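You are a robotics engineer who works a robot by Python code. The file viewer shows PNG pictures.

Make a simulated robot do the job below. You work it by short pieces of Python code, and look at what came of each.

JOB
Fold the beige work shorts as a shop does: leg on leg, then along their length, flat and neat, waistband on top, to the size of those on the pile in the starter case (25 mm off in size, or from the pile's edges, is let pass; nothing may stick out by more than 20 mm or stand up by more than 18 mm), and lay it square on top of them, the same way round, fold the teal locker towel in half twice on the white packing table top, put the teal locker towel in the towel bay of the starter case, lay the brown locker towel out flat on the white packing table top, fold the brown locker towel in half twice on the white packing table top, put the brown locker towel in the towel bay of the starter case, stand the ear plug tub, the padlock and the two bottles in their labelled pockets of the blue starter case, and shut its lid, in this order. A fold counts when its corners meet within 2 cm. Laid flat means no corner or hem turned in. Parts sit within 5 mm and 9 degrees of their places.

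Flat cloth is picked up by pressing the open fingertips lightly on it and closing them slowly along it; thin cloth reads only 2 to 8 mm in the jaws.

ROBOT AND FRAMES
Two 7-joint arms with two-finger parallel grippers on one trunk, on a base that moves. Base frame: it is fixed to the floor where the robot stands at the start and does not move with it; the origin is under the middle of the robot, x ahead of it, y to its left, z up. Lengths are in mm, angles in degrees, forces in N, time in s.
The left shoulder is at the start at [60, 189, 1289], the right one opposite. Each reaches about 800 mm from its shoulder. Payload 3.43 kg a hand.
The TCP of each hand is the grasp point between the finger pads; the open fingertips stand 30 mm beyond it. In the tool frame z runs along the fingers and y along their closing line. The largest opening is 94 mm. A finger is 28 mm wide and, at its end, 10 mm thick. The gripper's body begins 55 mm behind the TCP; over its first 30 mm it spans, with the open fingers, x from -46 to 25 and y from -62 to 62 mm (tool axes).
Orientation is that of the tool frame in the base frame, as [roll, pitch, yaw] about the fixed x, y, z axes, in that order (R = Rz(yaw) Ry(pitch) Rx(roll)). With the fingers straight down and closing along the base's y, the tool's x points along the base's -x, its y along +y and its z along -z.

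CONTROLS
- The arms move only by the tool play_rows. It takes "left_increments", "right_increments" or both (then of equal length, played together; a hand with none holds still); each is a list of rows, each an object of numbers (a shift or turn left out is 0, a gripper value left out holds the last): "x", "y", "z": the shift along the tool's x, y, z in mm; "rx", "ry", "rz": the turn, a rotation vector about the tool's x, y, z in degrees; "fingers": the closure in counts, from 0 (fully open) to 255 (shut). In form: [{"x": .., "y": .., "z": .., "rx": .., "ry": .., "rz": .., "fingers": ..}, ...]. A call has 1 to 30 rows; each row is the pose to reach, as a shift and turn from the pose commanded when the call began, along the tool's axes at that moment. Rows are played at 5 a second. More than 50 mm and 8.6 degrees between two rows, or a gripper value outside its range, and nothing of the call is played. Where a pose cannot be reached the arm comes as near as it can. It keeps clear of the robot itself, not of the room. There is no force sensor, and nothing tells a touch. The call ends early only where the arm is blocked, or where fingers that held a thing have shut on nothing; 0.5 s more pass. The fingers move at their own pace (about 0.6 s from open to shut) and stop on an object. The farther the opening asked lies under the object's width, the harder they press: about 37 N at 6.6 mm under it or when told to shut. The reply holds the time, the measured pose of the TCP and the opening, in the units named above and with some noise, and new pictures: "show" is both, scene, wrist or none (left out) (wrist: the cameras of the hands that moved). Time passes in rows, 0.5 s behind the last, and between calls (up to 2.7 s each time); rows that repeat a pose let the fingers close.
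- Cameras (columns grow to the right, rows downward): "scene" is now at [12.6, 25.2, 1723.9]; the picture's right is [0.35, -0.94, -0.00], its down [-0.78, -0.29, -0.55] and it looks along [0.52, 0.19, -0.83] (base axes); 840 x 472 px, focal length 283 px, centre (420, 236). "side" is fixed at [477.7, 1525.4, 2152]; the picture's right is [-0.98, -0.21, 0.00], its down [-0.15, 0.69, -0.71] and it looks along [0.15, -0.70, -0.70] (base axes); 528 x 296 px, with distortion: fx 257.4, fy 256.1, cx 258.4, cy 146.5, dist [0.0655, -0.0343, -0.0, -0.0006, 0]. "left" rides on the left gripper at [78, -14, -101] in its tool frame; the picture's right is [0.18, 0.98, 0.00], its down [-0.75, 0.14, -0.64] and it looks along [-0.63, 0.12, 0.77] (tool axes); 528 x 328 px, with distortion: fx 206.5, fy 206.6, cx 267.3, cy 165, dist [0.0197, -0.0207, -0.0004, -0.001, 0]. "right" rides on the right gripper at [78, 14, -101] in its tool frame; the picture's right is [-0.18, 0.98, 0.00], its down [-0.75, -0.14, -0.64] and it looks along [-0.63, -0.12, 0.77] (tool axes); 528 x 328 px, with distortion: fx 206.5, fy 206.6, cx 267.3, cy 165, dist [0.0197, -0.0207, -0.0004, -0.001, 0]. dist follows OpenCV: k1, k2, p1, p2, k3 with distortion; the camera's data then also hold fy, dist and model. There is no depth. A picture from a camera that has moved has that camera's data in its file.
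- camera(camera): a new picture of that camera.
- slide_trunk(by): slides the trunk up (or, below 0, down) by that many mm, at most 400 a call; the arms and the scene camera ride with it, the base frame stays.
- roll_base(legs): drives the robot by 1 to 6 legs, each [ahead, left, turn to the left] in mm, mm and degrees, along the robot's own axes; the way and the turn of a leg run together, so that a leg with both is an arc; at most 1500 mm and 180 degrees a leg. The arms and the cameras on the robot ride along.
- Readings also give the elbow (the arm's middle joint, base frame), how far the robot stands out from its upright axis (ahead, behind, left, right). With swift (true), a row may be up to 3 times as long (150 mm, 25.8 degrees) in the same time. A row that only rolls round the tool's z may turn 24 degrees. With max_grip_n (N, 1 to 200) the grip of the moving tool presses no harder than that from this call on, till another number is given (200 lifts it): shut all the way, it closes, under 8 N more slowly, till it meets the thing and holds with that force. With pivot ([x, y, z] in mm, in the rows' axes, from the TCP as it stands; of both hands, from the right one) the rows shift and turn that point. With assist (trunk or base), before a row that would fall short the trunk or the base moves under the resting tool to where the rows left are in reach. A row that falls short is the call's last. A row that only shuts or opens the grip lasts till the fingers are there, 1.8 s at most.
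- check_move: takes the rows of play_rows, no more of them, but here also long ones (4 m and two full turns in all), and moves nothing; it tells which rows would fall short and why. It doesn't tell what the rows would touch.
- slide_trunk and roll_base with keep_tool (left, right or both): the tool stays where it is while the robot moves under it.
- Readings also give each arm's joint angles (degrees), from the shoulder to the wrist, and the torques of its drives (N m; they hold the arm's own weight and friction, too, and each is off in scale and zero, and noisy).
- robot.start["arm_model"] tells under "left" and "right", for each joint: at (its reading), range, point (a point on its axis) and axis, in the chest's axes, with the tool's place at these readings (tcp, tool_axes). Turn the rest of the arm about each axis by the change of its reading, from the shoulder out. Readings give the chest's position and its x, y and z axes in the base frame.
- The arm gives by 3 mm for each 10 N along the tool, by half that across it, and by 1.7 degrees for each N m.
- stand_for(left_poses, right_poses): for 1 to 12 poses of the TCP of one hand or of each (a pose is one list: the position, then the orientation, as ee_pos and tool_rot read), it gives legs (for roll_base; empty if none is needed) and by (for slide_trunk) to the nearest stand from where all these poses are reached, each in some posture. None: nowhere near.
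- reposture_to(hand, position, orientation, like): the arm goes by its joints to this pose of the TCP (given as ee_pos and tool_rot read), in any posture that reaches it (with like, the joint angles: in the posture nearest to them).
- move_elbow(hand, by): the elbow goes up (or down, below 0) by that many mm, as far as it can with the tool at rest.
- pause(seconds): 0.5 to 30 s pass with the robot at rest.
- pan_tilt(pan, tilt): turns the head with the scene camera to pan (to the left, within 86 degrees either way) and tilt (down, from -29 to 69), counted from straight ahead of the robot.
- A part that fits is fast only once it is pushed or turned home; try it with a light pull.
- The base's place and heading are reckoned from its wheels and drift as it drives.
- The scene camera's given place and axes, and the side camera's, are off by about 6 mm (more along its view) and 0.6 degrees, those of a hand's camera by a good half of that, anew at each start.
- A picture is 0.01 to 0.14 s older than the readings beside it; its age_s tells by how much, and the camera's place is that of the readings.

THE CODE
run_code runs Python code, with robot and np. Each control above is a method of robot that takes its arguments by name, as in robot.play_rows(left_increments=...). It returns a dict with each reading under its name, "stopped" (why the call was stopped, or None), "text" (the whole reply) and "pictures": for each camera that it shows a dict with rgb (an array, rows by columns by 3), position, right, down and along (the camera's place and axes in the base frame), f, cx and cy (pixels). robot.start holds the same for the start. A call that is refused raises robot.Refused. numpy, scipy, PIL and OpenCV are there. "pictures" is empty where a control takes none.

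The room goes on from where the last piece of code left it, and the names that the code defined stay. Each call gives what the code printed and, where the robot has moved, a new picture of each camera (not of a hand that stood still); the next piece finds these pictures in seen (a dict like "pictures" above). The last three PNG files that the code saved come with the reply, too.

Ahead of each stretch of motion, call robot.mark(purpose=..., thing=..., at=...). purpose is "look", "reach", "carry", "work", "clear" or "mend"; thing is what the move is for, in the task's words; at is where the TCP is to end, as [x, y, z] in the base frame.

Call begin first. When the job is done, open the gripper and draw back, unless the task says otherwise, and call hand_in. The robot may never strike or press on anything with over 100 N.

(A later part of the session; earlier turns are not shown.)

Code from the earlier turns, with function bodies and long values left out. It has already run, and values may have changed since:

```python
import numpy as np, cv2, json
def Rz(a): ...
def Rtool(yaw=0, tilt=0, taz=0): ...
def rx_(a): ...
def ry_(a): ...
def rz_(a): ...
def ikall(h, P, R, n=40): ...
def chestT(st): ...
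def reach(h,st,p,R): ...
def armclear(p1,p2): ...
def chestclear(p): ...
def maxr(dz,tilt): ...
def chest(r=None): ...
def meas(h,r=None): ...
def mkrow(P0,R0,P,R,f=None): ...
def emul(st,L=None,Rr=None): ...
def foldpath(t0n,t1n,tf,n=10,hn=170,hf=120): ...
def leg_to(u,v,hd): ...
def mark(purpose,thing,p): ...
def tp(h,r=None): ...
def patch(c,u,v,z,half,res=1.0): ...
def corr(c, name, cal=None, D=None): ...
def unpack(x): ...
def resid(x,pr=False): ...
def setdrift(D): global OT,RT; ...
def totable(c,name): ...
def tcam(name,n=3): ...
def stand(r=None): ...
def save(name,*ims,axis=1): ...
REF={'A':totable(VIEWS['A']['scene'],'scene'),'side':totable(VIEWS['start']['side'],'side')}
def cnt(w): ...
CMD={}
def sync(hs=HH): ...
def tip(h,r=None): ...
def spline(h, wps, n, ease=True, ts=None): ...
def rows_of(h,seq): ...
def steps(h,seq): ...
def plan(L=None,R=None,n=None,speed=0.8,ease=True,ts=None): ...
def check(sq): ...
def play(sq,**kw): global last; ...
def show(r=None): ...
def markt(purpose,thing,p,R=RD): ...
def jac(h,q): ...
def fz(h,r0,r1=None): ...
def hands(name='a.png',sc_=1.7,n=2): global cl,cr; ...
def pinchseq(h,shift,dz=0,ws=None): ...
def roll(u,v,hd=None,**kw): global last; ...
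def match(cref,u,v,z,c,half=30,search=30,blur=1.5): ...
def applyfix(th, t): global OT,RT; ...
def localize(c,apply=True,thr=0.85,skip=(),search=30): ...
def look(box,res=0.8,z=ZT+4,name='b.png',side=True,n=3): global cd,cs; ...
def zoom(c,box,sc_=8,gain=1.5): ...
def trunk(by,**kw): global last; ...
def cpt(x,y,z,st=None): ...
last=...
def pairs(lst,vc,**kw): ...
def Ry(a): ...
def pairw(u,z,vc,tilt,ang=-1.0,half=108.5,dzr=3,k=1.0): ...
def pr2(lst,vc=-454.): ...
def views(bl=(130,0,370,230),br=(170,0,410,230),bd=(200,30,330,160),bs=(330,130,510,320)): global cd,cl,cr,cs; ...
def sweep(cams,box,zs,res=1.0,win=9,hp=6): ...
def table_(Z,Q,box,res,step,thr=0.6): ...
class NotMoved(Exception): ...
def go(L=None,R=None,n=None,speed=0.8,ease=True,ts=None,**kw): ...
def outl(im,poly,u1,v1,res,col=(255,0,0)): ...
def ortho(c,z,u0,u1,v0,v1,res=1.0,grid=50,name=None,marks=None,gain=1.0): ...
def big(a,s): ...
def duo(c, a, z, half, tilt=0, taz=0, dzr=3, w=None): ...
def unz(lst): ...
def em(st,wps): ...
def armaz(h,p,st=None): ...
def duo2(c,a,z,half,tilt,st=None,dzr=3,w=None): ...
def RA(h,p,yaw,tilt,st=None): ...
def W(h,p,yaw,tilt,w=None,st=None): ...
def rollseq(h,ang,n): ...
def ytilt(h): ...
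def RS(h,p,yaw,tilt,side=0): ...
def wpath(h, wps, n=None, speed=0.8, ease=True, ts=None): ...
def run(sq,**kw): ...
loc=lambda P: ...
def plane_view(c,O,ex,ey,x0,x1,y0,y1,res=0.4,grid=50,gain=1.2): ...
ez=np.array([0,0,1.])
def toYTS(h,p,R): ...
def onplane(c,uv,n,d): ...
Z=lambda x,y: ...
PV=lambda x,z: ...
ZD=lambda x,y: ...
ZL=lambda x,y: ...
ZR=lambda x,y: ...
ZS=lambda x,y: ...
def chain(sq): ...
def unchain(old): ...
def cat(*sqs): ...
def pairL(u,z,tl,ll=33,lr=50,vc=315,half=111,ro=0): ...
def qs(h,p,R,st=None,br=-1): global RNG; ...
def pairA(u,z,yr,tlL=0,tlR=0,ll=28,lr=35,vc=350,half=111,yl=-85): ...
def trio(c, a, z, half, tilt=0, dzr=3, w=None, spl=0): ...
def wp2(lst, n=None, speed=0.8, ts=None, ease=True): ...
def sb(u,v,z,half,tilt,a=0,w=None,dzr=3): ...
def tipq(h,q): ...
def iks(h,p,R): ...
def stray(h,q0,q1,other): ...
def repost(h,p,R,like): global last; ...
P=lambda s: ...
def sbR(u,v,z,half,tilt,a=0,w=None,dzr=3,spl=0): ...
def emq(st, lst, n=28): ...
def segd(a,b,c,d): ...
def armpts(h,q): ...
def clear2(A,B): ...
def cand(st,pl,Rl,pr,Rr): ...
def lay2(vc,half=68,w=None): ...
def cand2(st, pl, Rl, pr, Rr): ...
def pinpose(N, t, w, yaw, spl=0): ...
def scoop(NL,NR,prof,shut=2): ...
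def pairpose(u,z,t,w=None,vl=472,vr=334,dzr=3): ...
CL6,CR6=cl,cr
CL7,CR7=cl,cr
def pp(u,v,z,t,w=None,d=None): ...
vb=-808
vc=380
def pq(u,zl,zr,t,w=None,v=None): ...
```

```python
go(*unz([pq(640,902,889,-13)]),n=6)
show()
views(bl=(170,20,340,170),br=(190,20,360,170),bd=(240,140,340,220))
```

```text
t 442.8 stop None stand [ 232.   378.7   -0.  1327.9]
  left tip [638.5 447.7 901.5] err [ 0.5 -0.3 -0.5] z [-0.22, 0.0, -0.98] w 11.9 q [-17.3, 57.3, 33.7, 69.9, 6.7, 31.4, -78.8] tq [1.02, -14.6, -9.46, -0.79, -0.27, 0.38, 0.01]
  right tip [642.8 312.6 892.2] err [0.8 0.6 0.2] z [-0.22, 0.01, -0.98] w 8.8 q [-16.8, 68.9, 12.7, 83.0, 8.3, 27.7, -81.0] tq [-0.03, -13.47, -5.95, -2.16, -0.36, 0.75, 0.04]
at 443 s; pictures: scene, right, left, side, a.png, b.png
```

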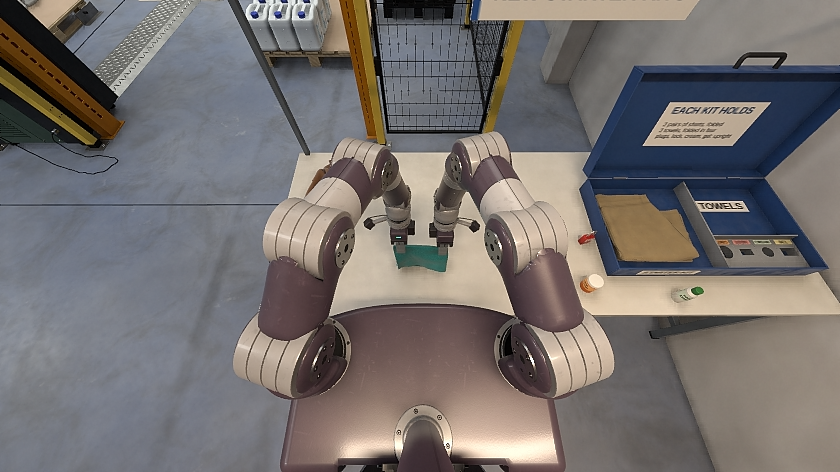

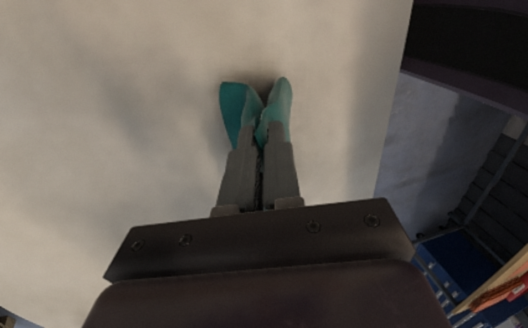

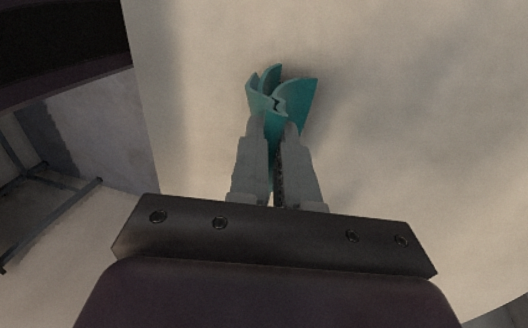

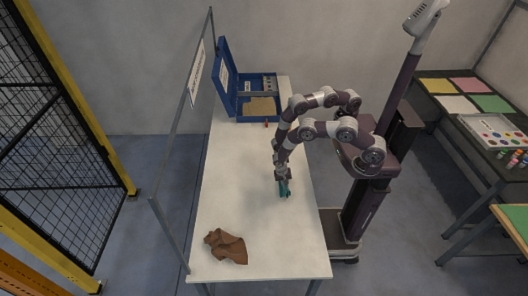

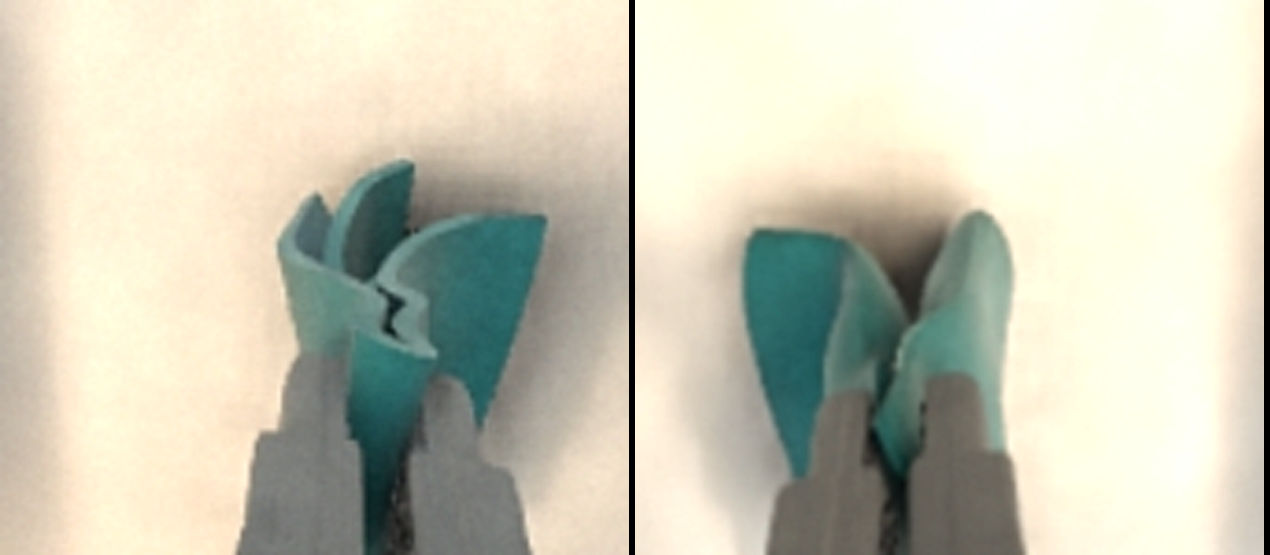

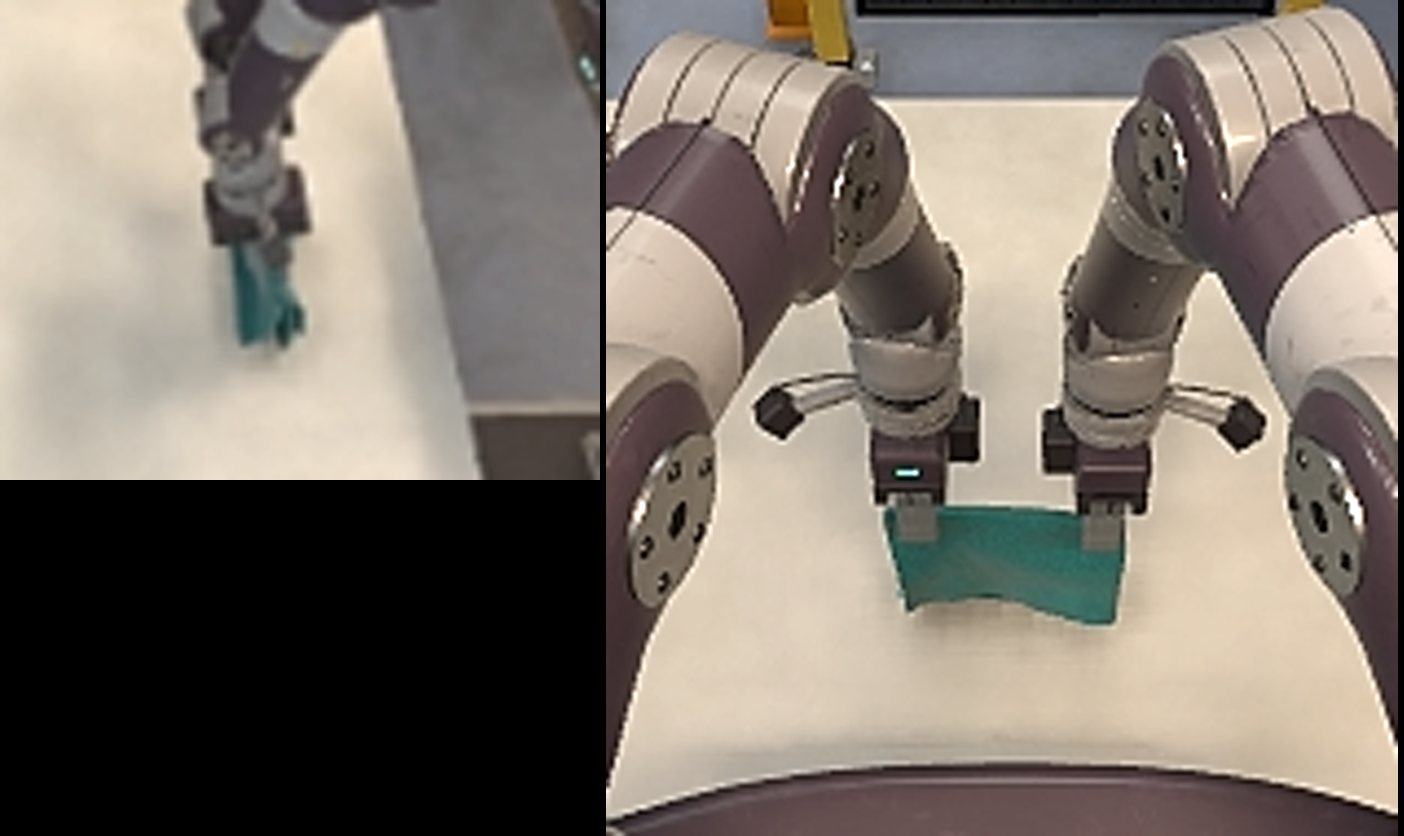

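```python
path=[pq(655,935,932,-8),pq(735,945,942,-4),pq(772,924,921,0),pq(735,901,897,2),pq(700,887,883,4),pq(655,879,876,6),pq(622,848,846,8),pq(600,816,816,8)]
for w in path[2::2]+path[-1:]: print(np.round(w[0][0]),cand(stand(),w[0][0],w[0][1],w[1][0],w[1][1]))
go(*unz(path),speed=0.55)
show()
views(bl=(190,20,430,190),br=(100,20,340,190),bd=(240,140,340,220))
```

```text
[770. 448. 924.] ([-14.0, 64.0, 32.0, 44.0, -0.0, 39.0, -76.0], [-14.0, 73.0, 11.0, 60.0, 0.0, 36.0, -76.0], np.int64(136))
[698. 448. 887.] ([-17.0, 58.0, 36.0, 68.0, -5.0, 15.0, -69.0], [-17.0, 70.0, 11.0, 84.0, -6.0, 11.0, -67.0], np.int64(136))
[620. 448. 848.] ([-22.0, 58.0, 42.0, 80.0, 22.0, -8.0, -90.0], [-22.0, 70.0, 18.0, 96.0, 15.0, -12.0, -83.0], np.int64(136))
[598. 448. 816.] ([-23.0, 61.0, 48.0, 74.0, 18.0, -10.0, -84.0], [-24.0, 70.0, 29.0, 88.0, 13.0, -14.0, -79.0], np.int64(136))
t 447.5 stop None stand [ 232.   378.7   -0.  1327.9]
  left tip [598.  447.7 816.8] err [-0.  -0.3  0.8] z [0.14, -0.0, -0.99] w 11.9 q [-24.2, 45.5, 86.4, 36.5, -38.8, 5.3, -27.3] tq [0.59, -9.3, -5.87, -0.8, -0.06, 0.27, 0.11]
  right tip [603.1 313.2 821.1] err [1.1 1.2 2.1] z [0.14, 0.0, -0.99] w 8.8 q [-23.6, 45.9, 82.1, 41.4, -43.9, 4.3, -22.8] tq [0.16, -8.63, -2.67, -1.81, -0.04, 0.65, 0.02]
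at 447 s; pictures: scene, right, left, side, a.png, b.png
```

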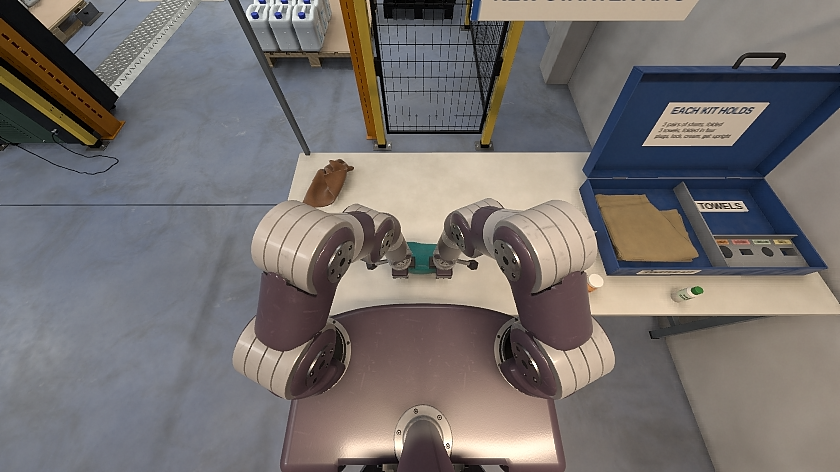

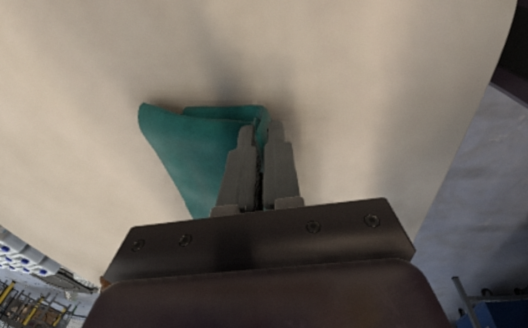

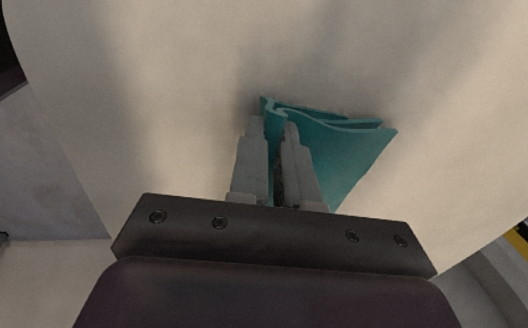

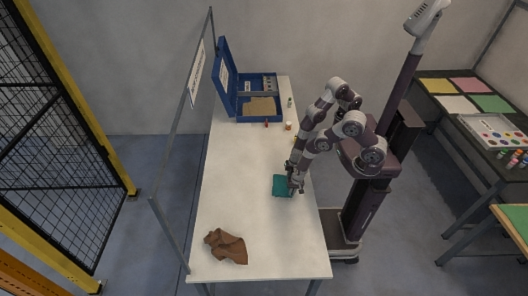

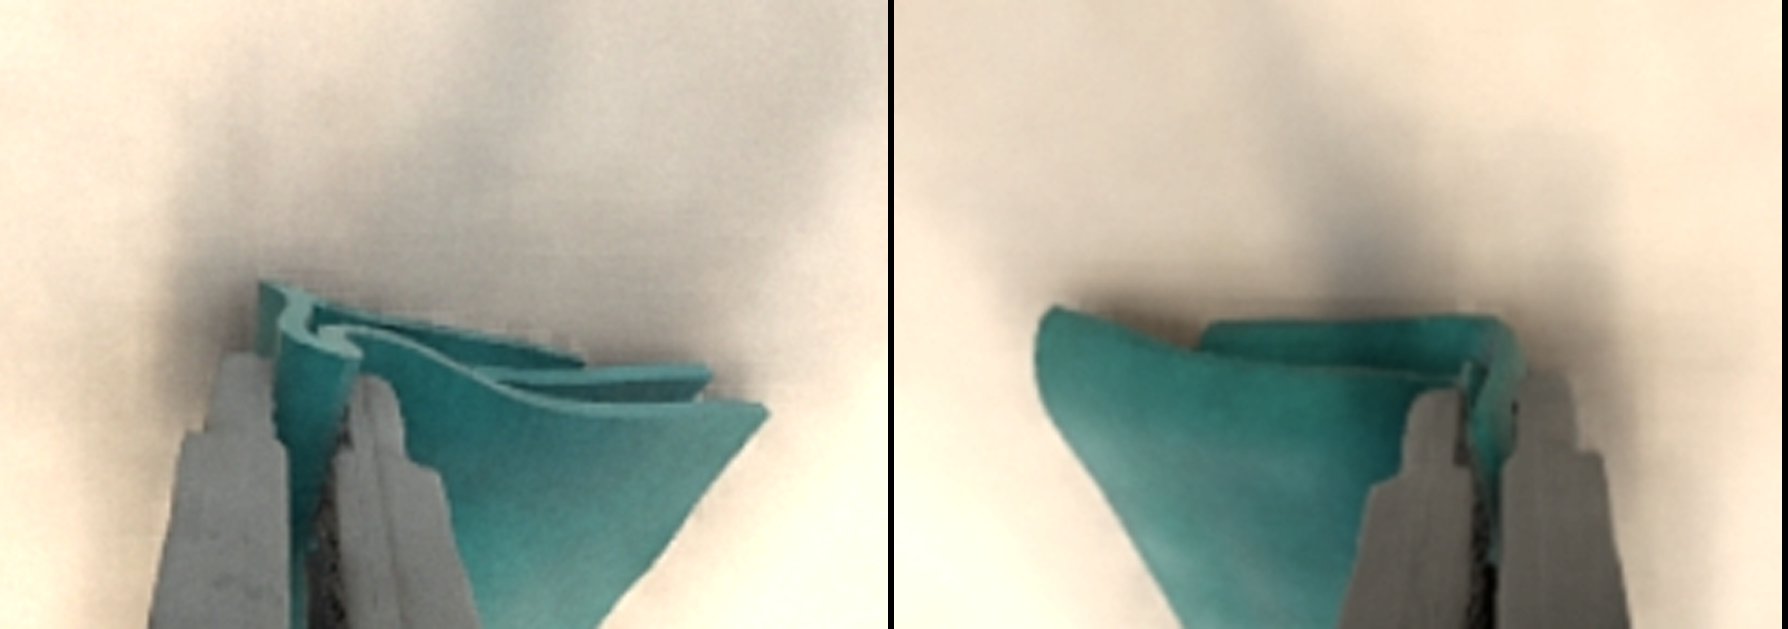

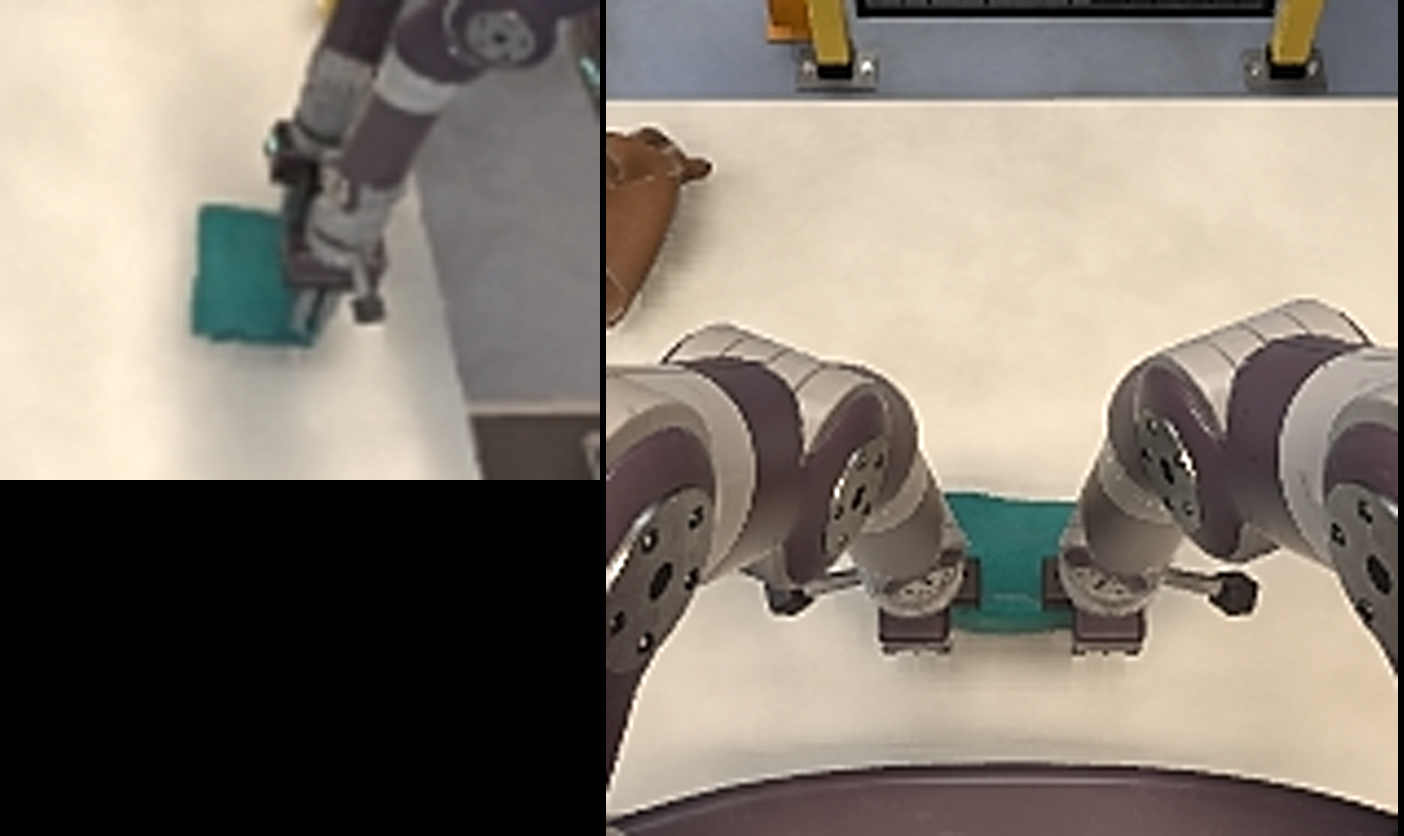

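```python
path=[pq(600,822,822,6,16),pq(599,828,828,4,28),pq(604,858,858,0,44),pq(690,862,862,-3,44)]
go(*unz(path),n=10,ease=False,ts=[0.17,0.35,0.6,1]); show()
cl=tcam('left',4);cr=tcam('right',4);cs=tcam('scene',6)
save('a.png',ortho(cl,803,550,760,380,500,0.2,10,gain=1.5),ortho(cr,803,550,760,270,390,0.2,10,gain=1.5))
print(cl['position'],cr['position'])
save('c.png',ortho(cs,808,550,760,270,500,0.25,10,gain=1.3))
```

```text
t 451.7 stop None stand [ 232.   378.7   -0.  1325.9]
  left tip [687.6 447.2 861.6] err [-0.4 -0.8 -0.4] z [-0.05, 0.0, -1.0] w 43.9 q [-16.8, 62.9, 37.0, 58.9, 2.1, 24.1, -75.1] tq [0.02, -14.7, -10.01, -1.83, 0.09, 0.04, -0.01]
  right tip [692.5 311.4 864.7] err [ 0.5 -0.6 -0.3] z [-0.05, -0.0, -1.0] w 43.9 q [-16.3, 64.7, 31.8, 62.7, 1.9, 23.5, -75.5] tq [-0.61, -14.37, -6.77, -3.37, -0.07, 0.12, -0.01]
[679.3 523.8 994.7] [683.7 234.3 995.8]
at 452 s; pictures: scene, right, left, side, a.png, c.png
```

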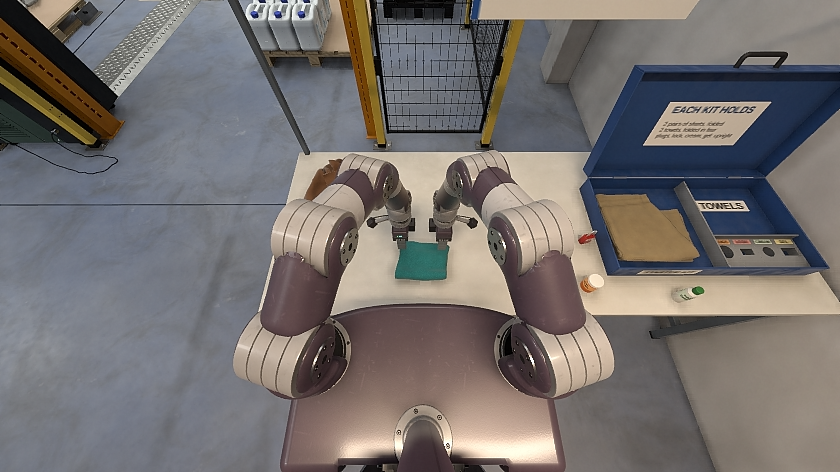

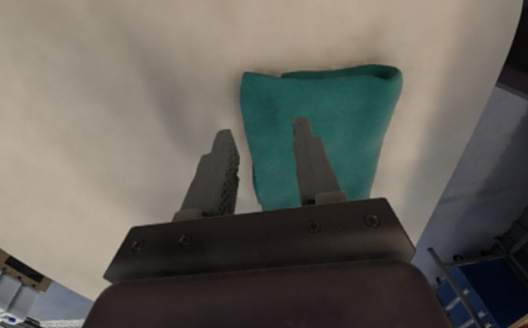

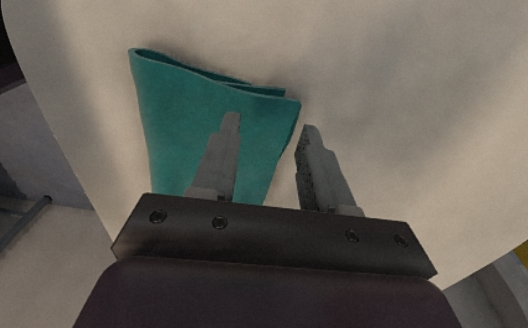

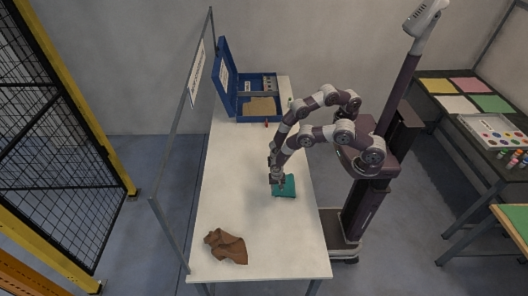

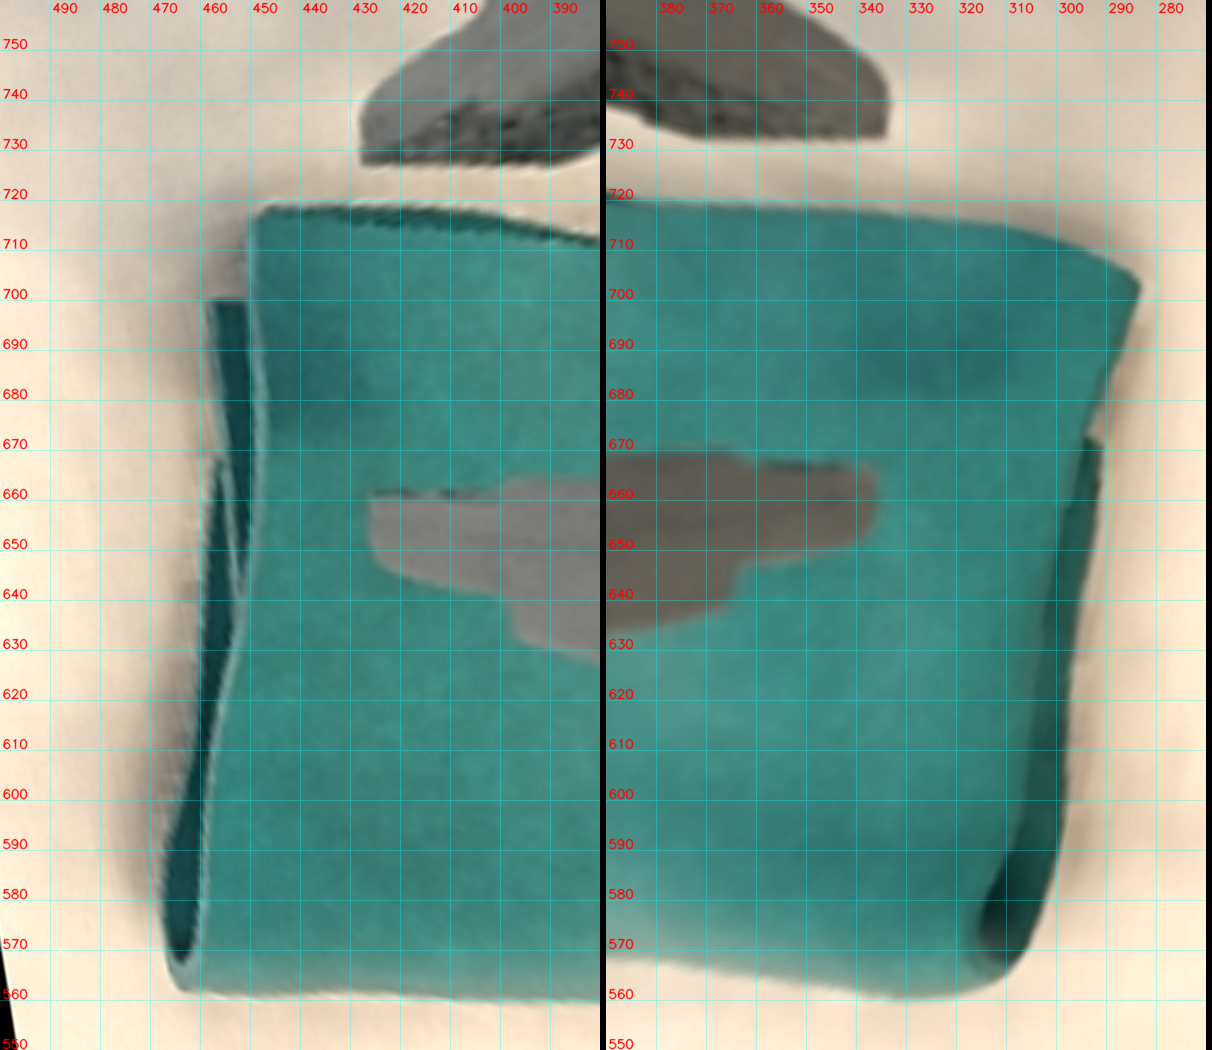

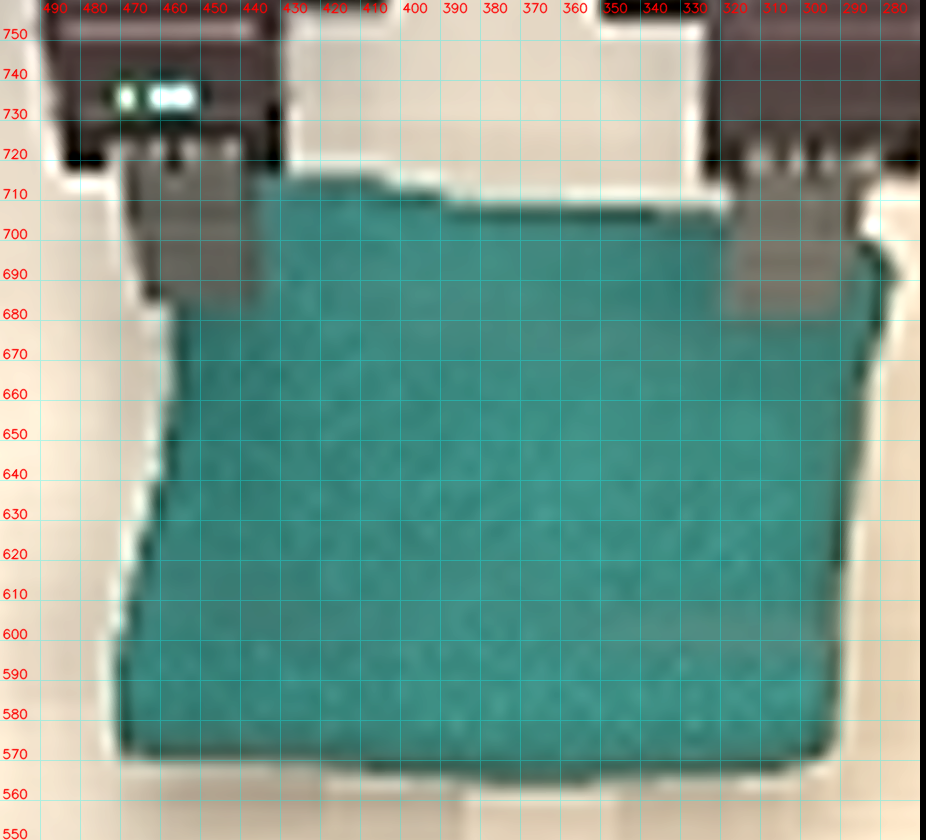

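```python
def pinY(N,t,w,yaw,az):
    # N: inner tip edge of the pinning finger; the other finger lies toward azimuth az; t>0: that finger is lower
    e=Rz(az)@np.array([1.,0,0]); yd=e*np.cos(np.radians(t))-ez*np.sin(np.radians(t))
    return (np.array(N,float)+yd*w/2,Rtool(yaw,t,az+180),w)
N=np.array([715,430,801.]); a=pinY(N,7,40,-179.9,90)
markt('mend','teal locker towel',a[0],a[1])
L=wpath('left',[((705,452,860),-140,0,40),(a[0]+[0,0,28],-180,toYTS('left',a[0],a[1])[1],40,toYTS('left',a[0],a[1])[2])],n=16)
Rr=wpath('right',[((660,250,900),90,5,44),((640,170,960),90,32,50,5)],n=16)
sq={'left':L,'right':Rr}; print(steps('left',L),steps('right',Rr)); run(sq); show()
cl=tcam('left',4)
save('a.png',ortho(cl,806,660,760,400,500,0.15,10,gain=1.5)); print(cl['position'])
```

```text
0.8333401792533512 0.3624682810978652
t 456.1 stop None stand [ 232.   378.7   -0.  1324.4]
  left tip [713.4 448.4 828.7] err [-1.6 -1.4  2.1] z [-0.0, -0.11, -0.99] w 40.8 q [-12.9, 65.4, 67.0, 10.5, 10.1, 36.2, -173.5] tq [-0.19, -13.64, -9.42, -3.19, 0.05, -0.01, 0.0]
  right tip [639.2 169.  959.7] err [-0.8 -1.  -0.3] z [0.53, 0.05, -0.85] w 49.6 q [9.0, 32.2, 55.3, 104.6, -11.3, -44.1, -88.7] tq [-0.83, -10.25, -4.82, -1.49, -0.16, -0.54, -0.01]
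[790.3 479.1 958.2]
at 456 s; pictures: scene, right, left, side, a.png
```

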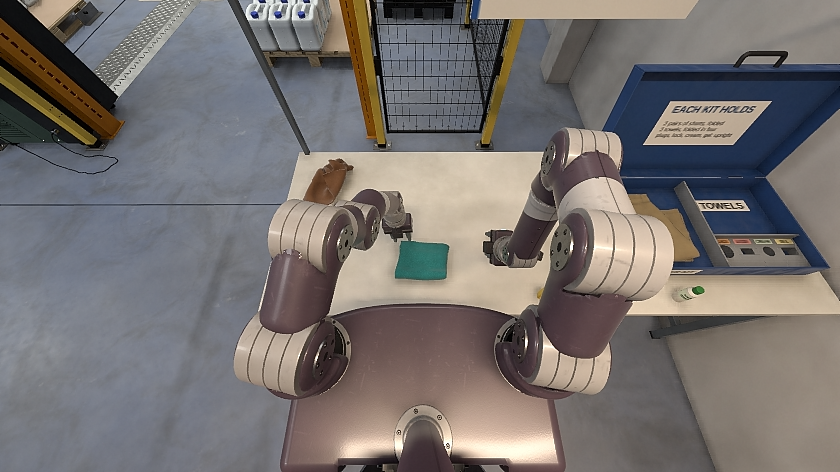

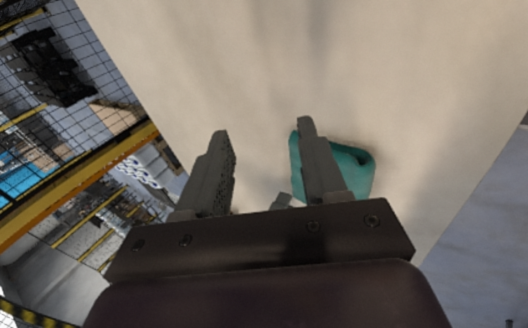

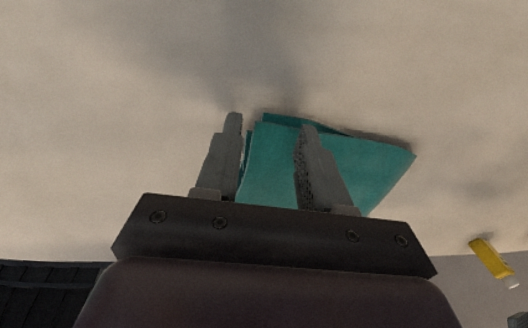

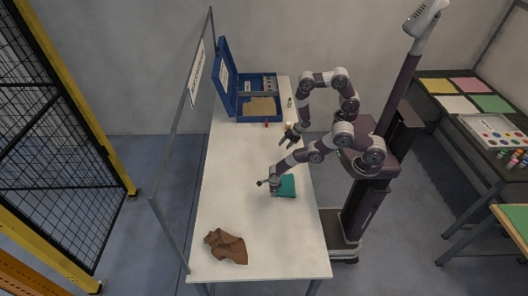

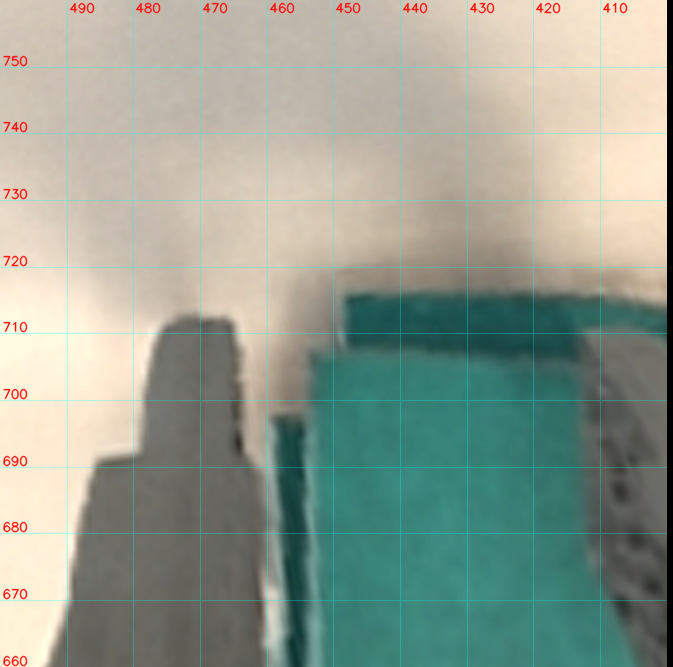

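```python
r0=last
N=np.array([713,440.5,801.]); a=pinY(N,6,30,-176,94)
go([(a[0]+[0,0,12],a[1],30),a],n=5); show(); print(fz('left',r0))
cl=tcam('left',4)
save('a.png',ortho(cl,804,660,760,400,500,0.15,10,gain=1.5),zoom(cl,(200,80,340,180),6,1.6)); print(cl['position'])
```

```text
t 457.6 stop None stand [ 232.   378.7   -0.  1320.3]
  left tip [710.2 454.1 803. ] err [-1.7 -1.2  3.6] z [0.0, -0.09, -1.0] w 30.9 q [-12.6, 70.3, 59.8, 16.8, 9.8, 32.2, -170.2] tq [-0.9, -12.95, -8.92, -2.76, 0.15, -0.07, 0.02]
  right tip [639.1 169.2 959.9] err [-0.9 -0.8 -0.1] z [0.53, 0.05, -0.85] w 49.6 q [9.0, 31.4, 55.1, 105.3, -11.3, -43.8, -88.6] tq [-0.67, -8.93, -5.46, -1.23, -0.23, -0.54, -0.03]
(np.float64(1.7330890555327148), [-0.71, 0.69, 0.5, 0.43, 0.1, -0.06, 0.02])
[785.4 488.3 932.9]
at 458 s; pictures: scene, left, side, a.png
```

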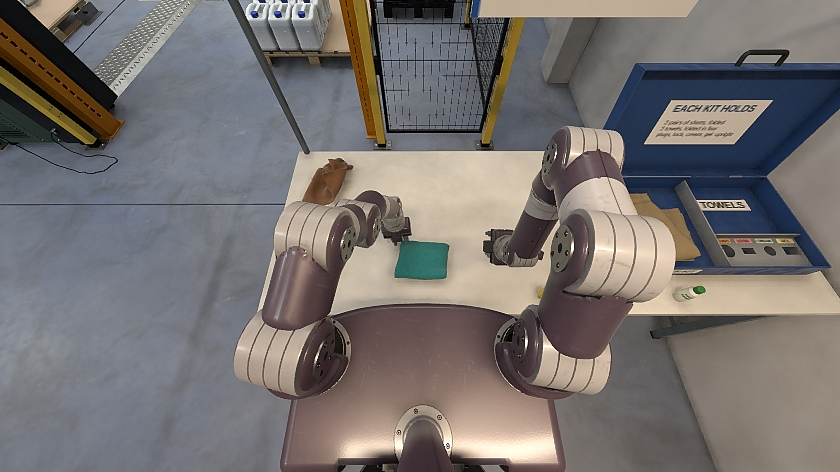

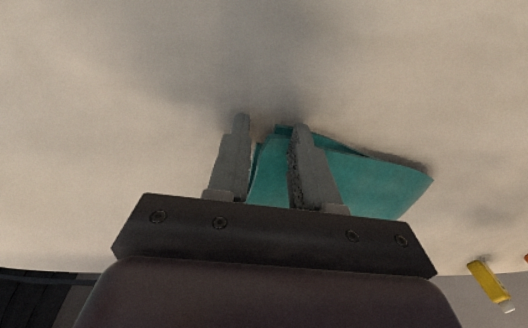

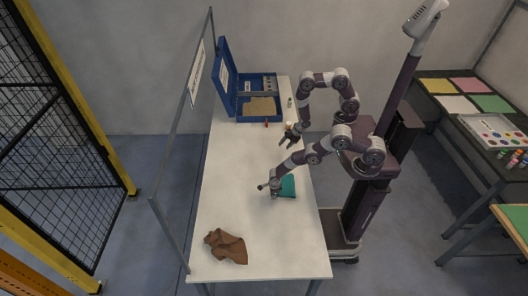

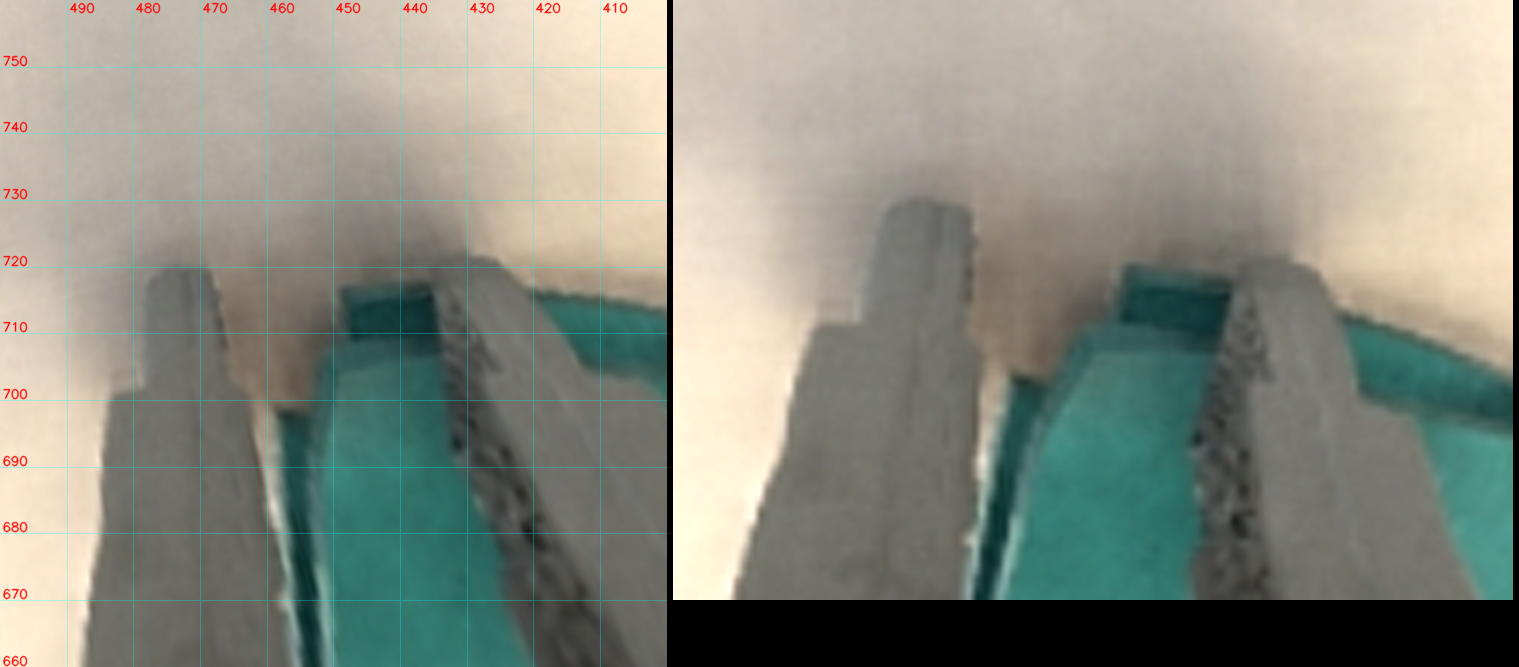

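```python
prof=[(2,27),(-1,23),(-2,19),(-2,15),(-2,11),(-1,6),(0,3),(0,3),(0,3)]
sq=[pinY(N+[0,0,1],t,w,-176,94) for t,w in prof]; sq[-3:]=[(p,R,0) for p,R,w in sq[-3:]]
run({'left':sq})
go([(CMD['left'][0]+[-3,0,30],None,None)],n=3); show()
cl=tcam('left',4)
save('a.png',zoom(cl,(180,70,360,190),7,1.7))
```

```text
t 460.8 stop None stand [ 232.   378.7   -0.  1320.6]
  left tip [708.3 440.6 833. ] err [-1.6 -1.3  1. ] z [-0.01, 0.02, -1.0] w 2.7 q [-17.7, 63.8, 60.5, 21.2, -1.6, 35.2, -155.3] tq [-0.52, -14.0, -10.41, -3.06, 0.08, 0.05, 0.01]
  right tip [639.4 169.  959.7] err [-0.6 -1.  -0.3] z [0.53, 0.05, -0.85] w 49.6 q [9.0, 31.4, 55.1, 105.3, -11.4, -43.8, -88.6] tq [-0.82, -9.92, -4.57, -0.98, -0.16, -0.55, 0.05]
at 461 s; pictures: scene, left, side, a.png
```

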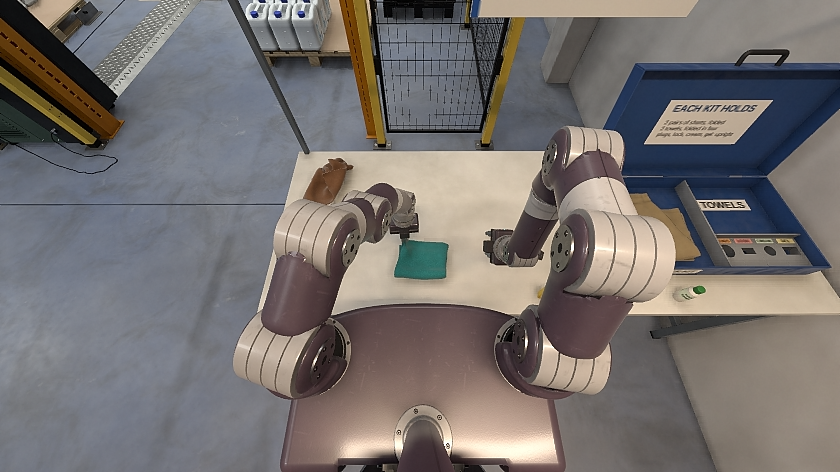

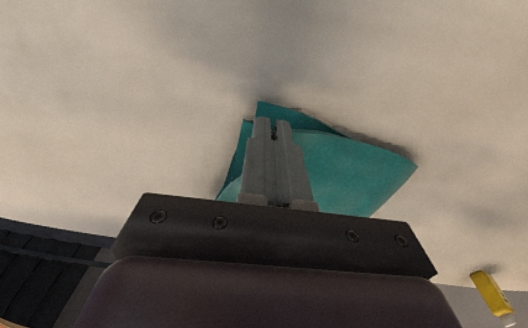

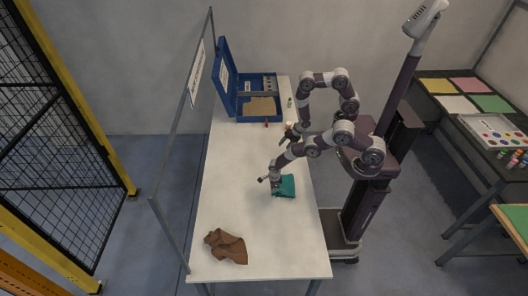

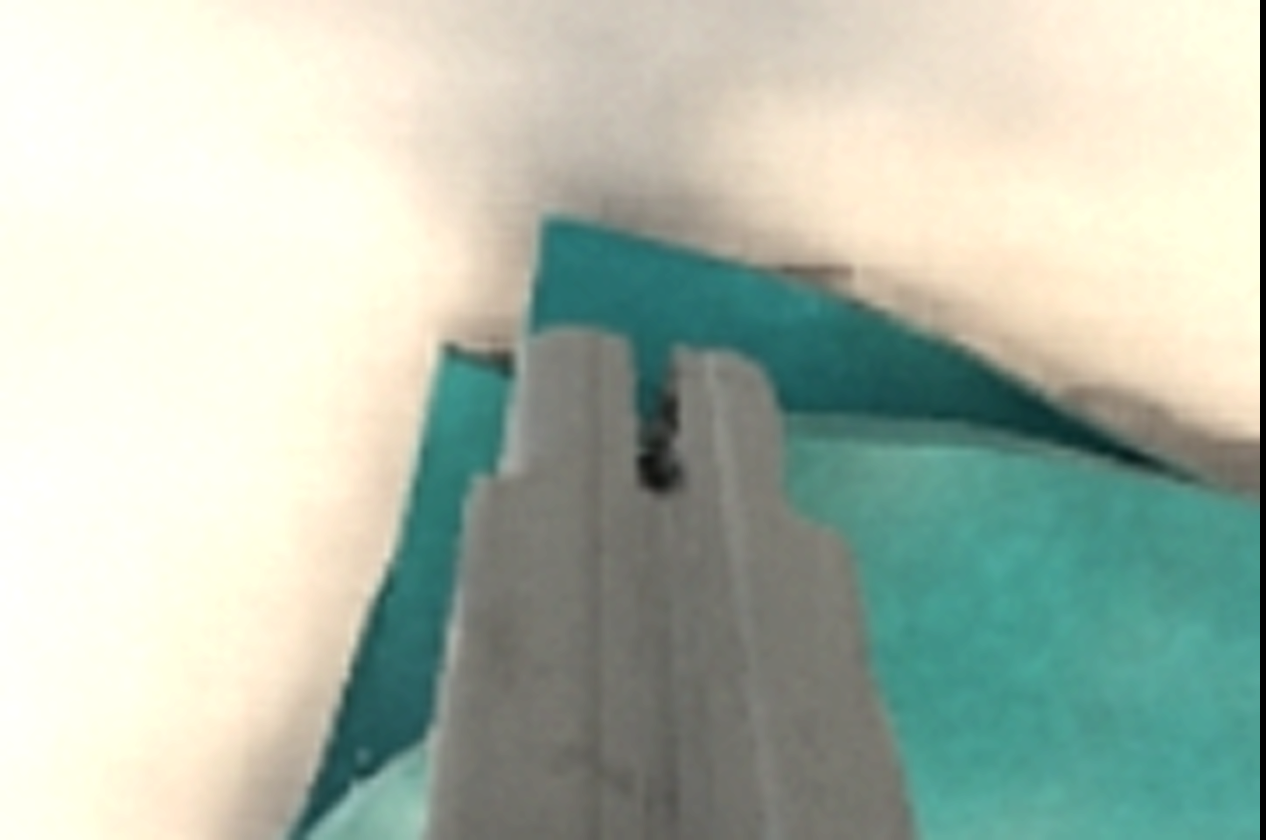

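```python
markt('mend','teal locker towel',(670,430,1280),RA('left',(670,430,1280),-90,60))
L=wpath('left',[((670,435,950),-155,8,0),((655,430,1120),-120,35,0),((670,430,1280),-90,62,0)],speed=0.6)
n=len(L)
Rr=wpath('right',[((650,190,990),90,25,50,35),((660,215,1030),90,20,50,68)],n=n)
print(n,steps('right',Rr),Rr[-1][1].round(2)); 
for h,s in(('left',L),('right',Rr)): print(h,[qs(h,s[i][0],s[i][1]) for i in (n//2,-1)])
sq={'left':L,'right':Rr}; print(check(sq))
```

```text
27 0.38530456381361106 [[ 0.  -1.   0.1]
 [-0.4  0.   0.9]
 [-0.9 -0.1 -0.3]]
left [[[-21, -12, 77, 87, 0, -1, -108], [-21, 17, 34, 117, 0, -16, -108], [-21, 47, -18, 146, 0, -23, -108]], [[-20, -15, 34, 134, 0, -35, -70], [-20, -6, 21, 142, 0, -38, -70], [-20, 0, 12, 147, 0, -40, -70]]]
right [[[26, 14, 92, 51, -111, -48, 3], [26, 47, 31, 101, -90, -44, -26], [26, 76, -25, 132, -85, -44, -32]], [[29, 47, 67, 38, -121, -83, 22], [29, 67, 16, 83, -119, -75, 9], [29, 88, -25, 106, -118, -75, 7]]]
left hand would fall short: row 15, 26, 27 (row 15: joint 2 at its end (1 is at the shoulder); short by 6.0 mm and 2.0 degrees; another posture of the arm reaches the last pose; with assist the robot looks for a place from which the rows are in reach)
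at 461 s; pictures: scene, side
```

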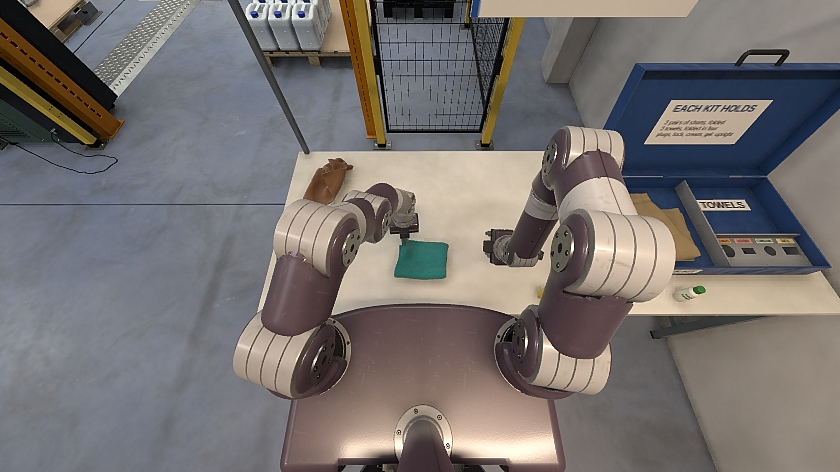

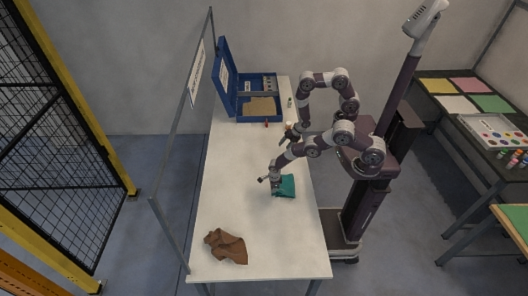

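```python
def Rh(az,p=0,roll_=0): return Rtool(az,90-p,az)@Rz(roll_)
markt('mend','teal locker towel',(730,430,1280),RA('left',(730,430,1280),-90,52))
L=wpath('left',[((690,435,950),-155,8,0),((700,432,1120),-120,28,0),((730,430,1280),-90,52,0)],speed=0.6)
n=len(L)
Rr=spline('right',[((655,215,1000),Rtool(70,55,25),50),((645,265,1035),Rh(45,12),50)],n)
for h,s in(('left',L),('right',Rr)): print(h,[qs(h,s[i][0],s[i][1]) for i in (n//2,-1)])
sq={'left':L,'right':Rr}; print(check(sq))
run(sq); show()
cl=tcam('left',2);cr=tcam('right',2);cd=tcam('side',4);cs=tcam('scene',2)
save('a.png',big(cl['rgb'],1.7),big(cr['rgb'],1.7))
save('b.png',zoom(cd,(220,100,340,220),6,1.3),zoom(cs,(320,100,520,300),4,1.1))
```

```text
left [[[-18, 17, 36, 103, 0, -1, -108], [-18, 35, 5, 123, 0, -6, -108], [-18, 49, -24, 137, 0, -7, -108]], [[-17, -15, 44, 108, 0, -9, -73], [-17, 5, 10, 129, 0, -16, -73], [-17, 23, -24, 146, 0, -17, -73]]]
right [[[19, 11, 94, 76, -49, -59, -35], [19, 47, 44, 112, -43, -74, -52], [19, 82, -17, 147, -41, -81, -58]], [[24, 26, 93, 64, -69, -79, -3], [24, 61, 36, 108, -66, -87, -23], [24, 93, -24, 141, -66, -90, -29]]]
every row is in reach
t 466.3 stop None stand [ 232.   378.7   -0.  1321.5]
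  left tip [ 732.5  422.2 1280.7] err [ 2.5 -7.8  0.7] z [0.75, -0.21, -0.62] w 2.4 q [-20.6, -18.4, 48.8, 103.8, -142.7, 6.9, 72.5] tq [-0.96, -5.84, -12.32, -4.56, 0.06, 0.87, 0.08]
  right tip [ 644.4  263.8 1035. ] err [-0.6 -1.2 -0. ] z [0.69, 0.69, -0.21] w 49.6 q [25.5, 51.0, 52.8, 96.6, -67.5, -85.4, -19.3] tq [-0.78, -10.36, -3.75, -0.19, -0.5, -1.09, -0.02]
at 468 s; pictures: scene, right, left, side, a.png, b.png
```

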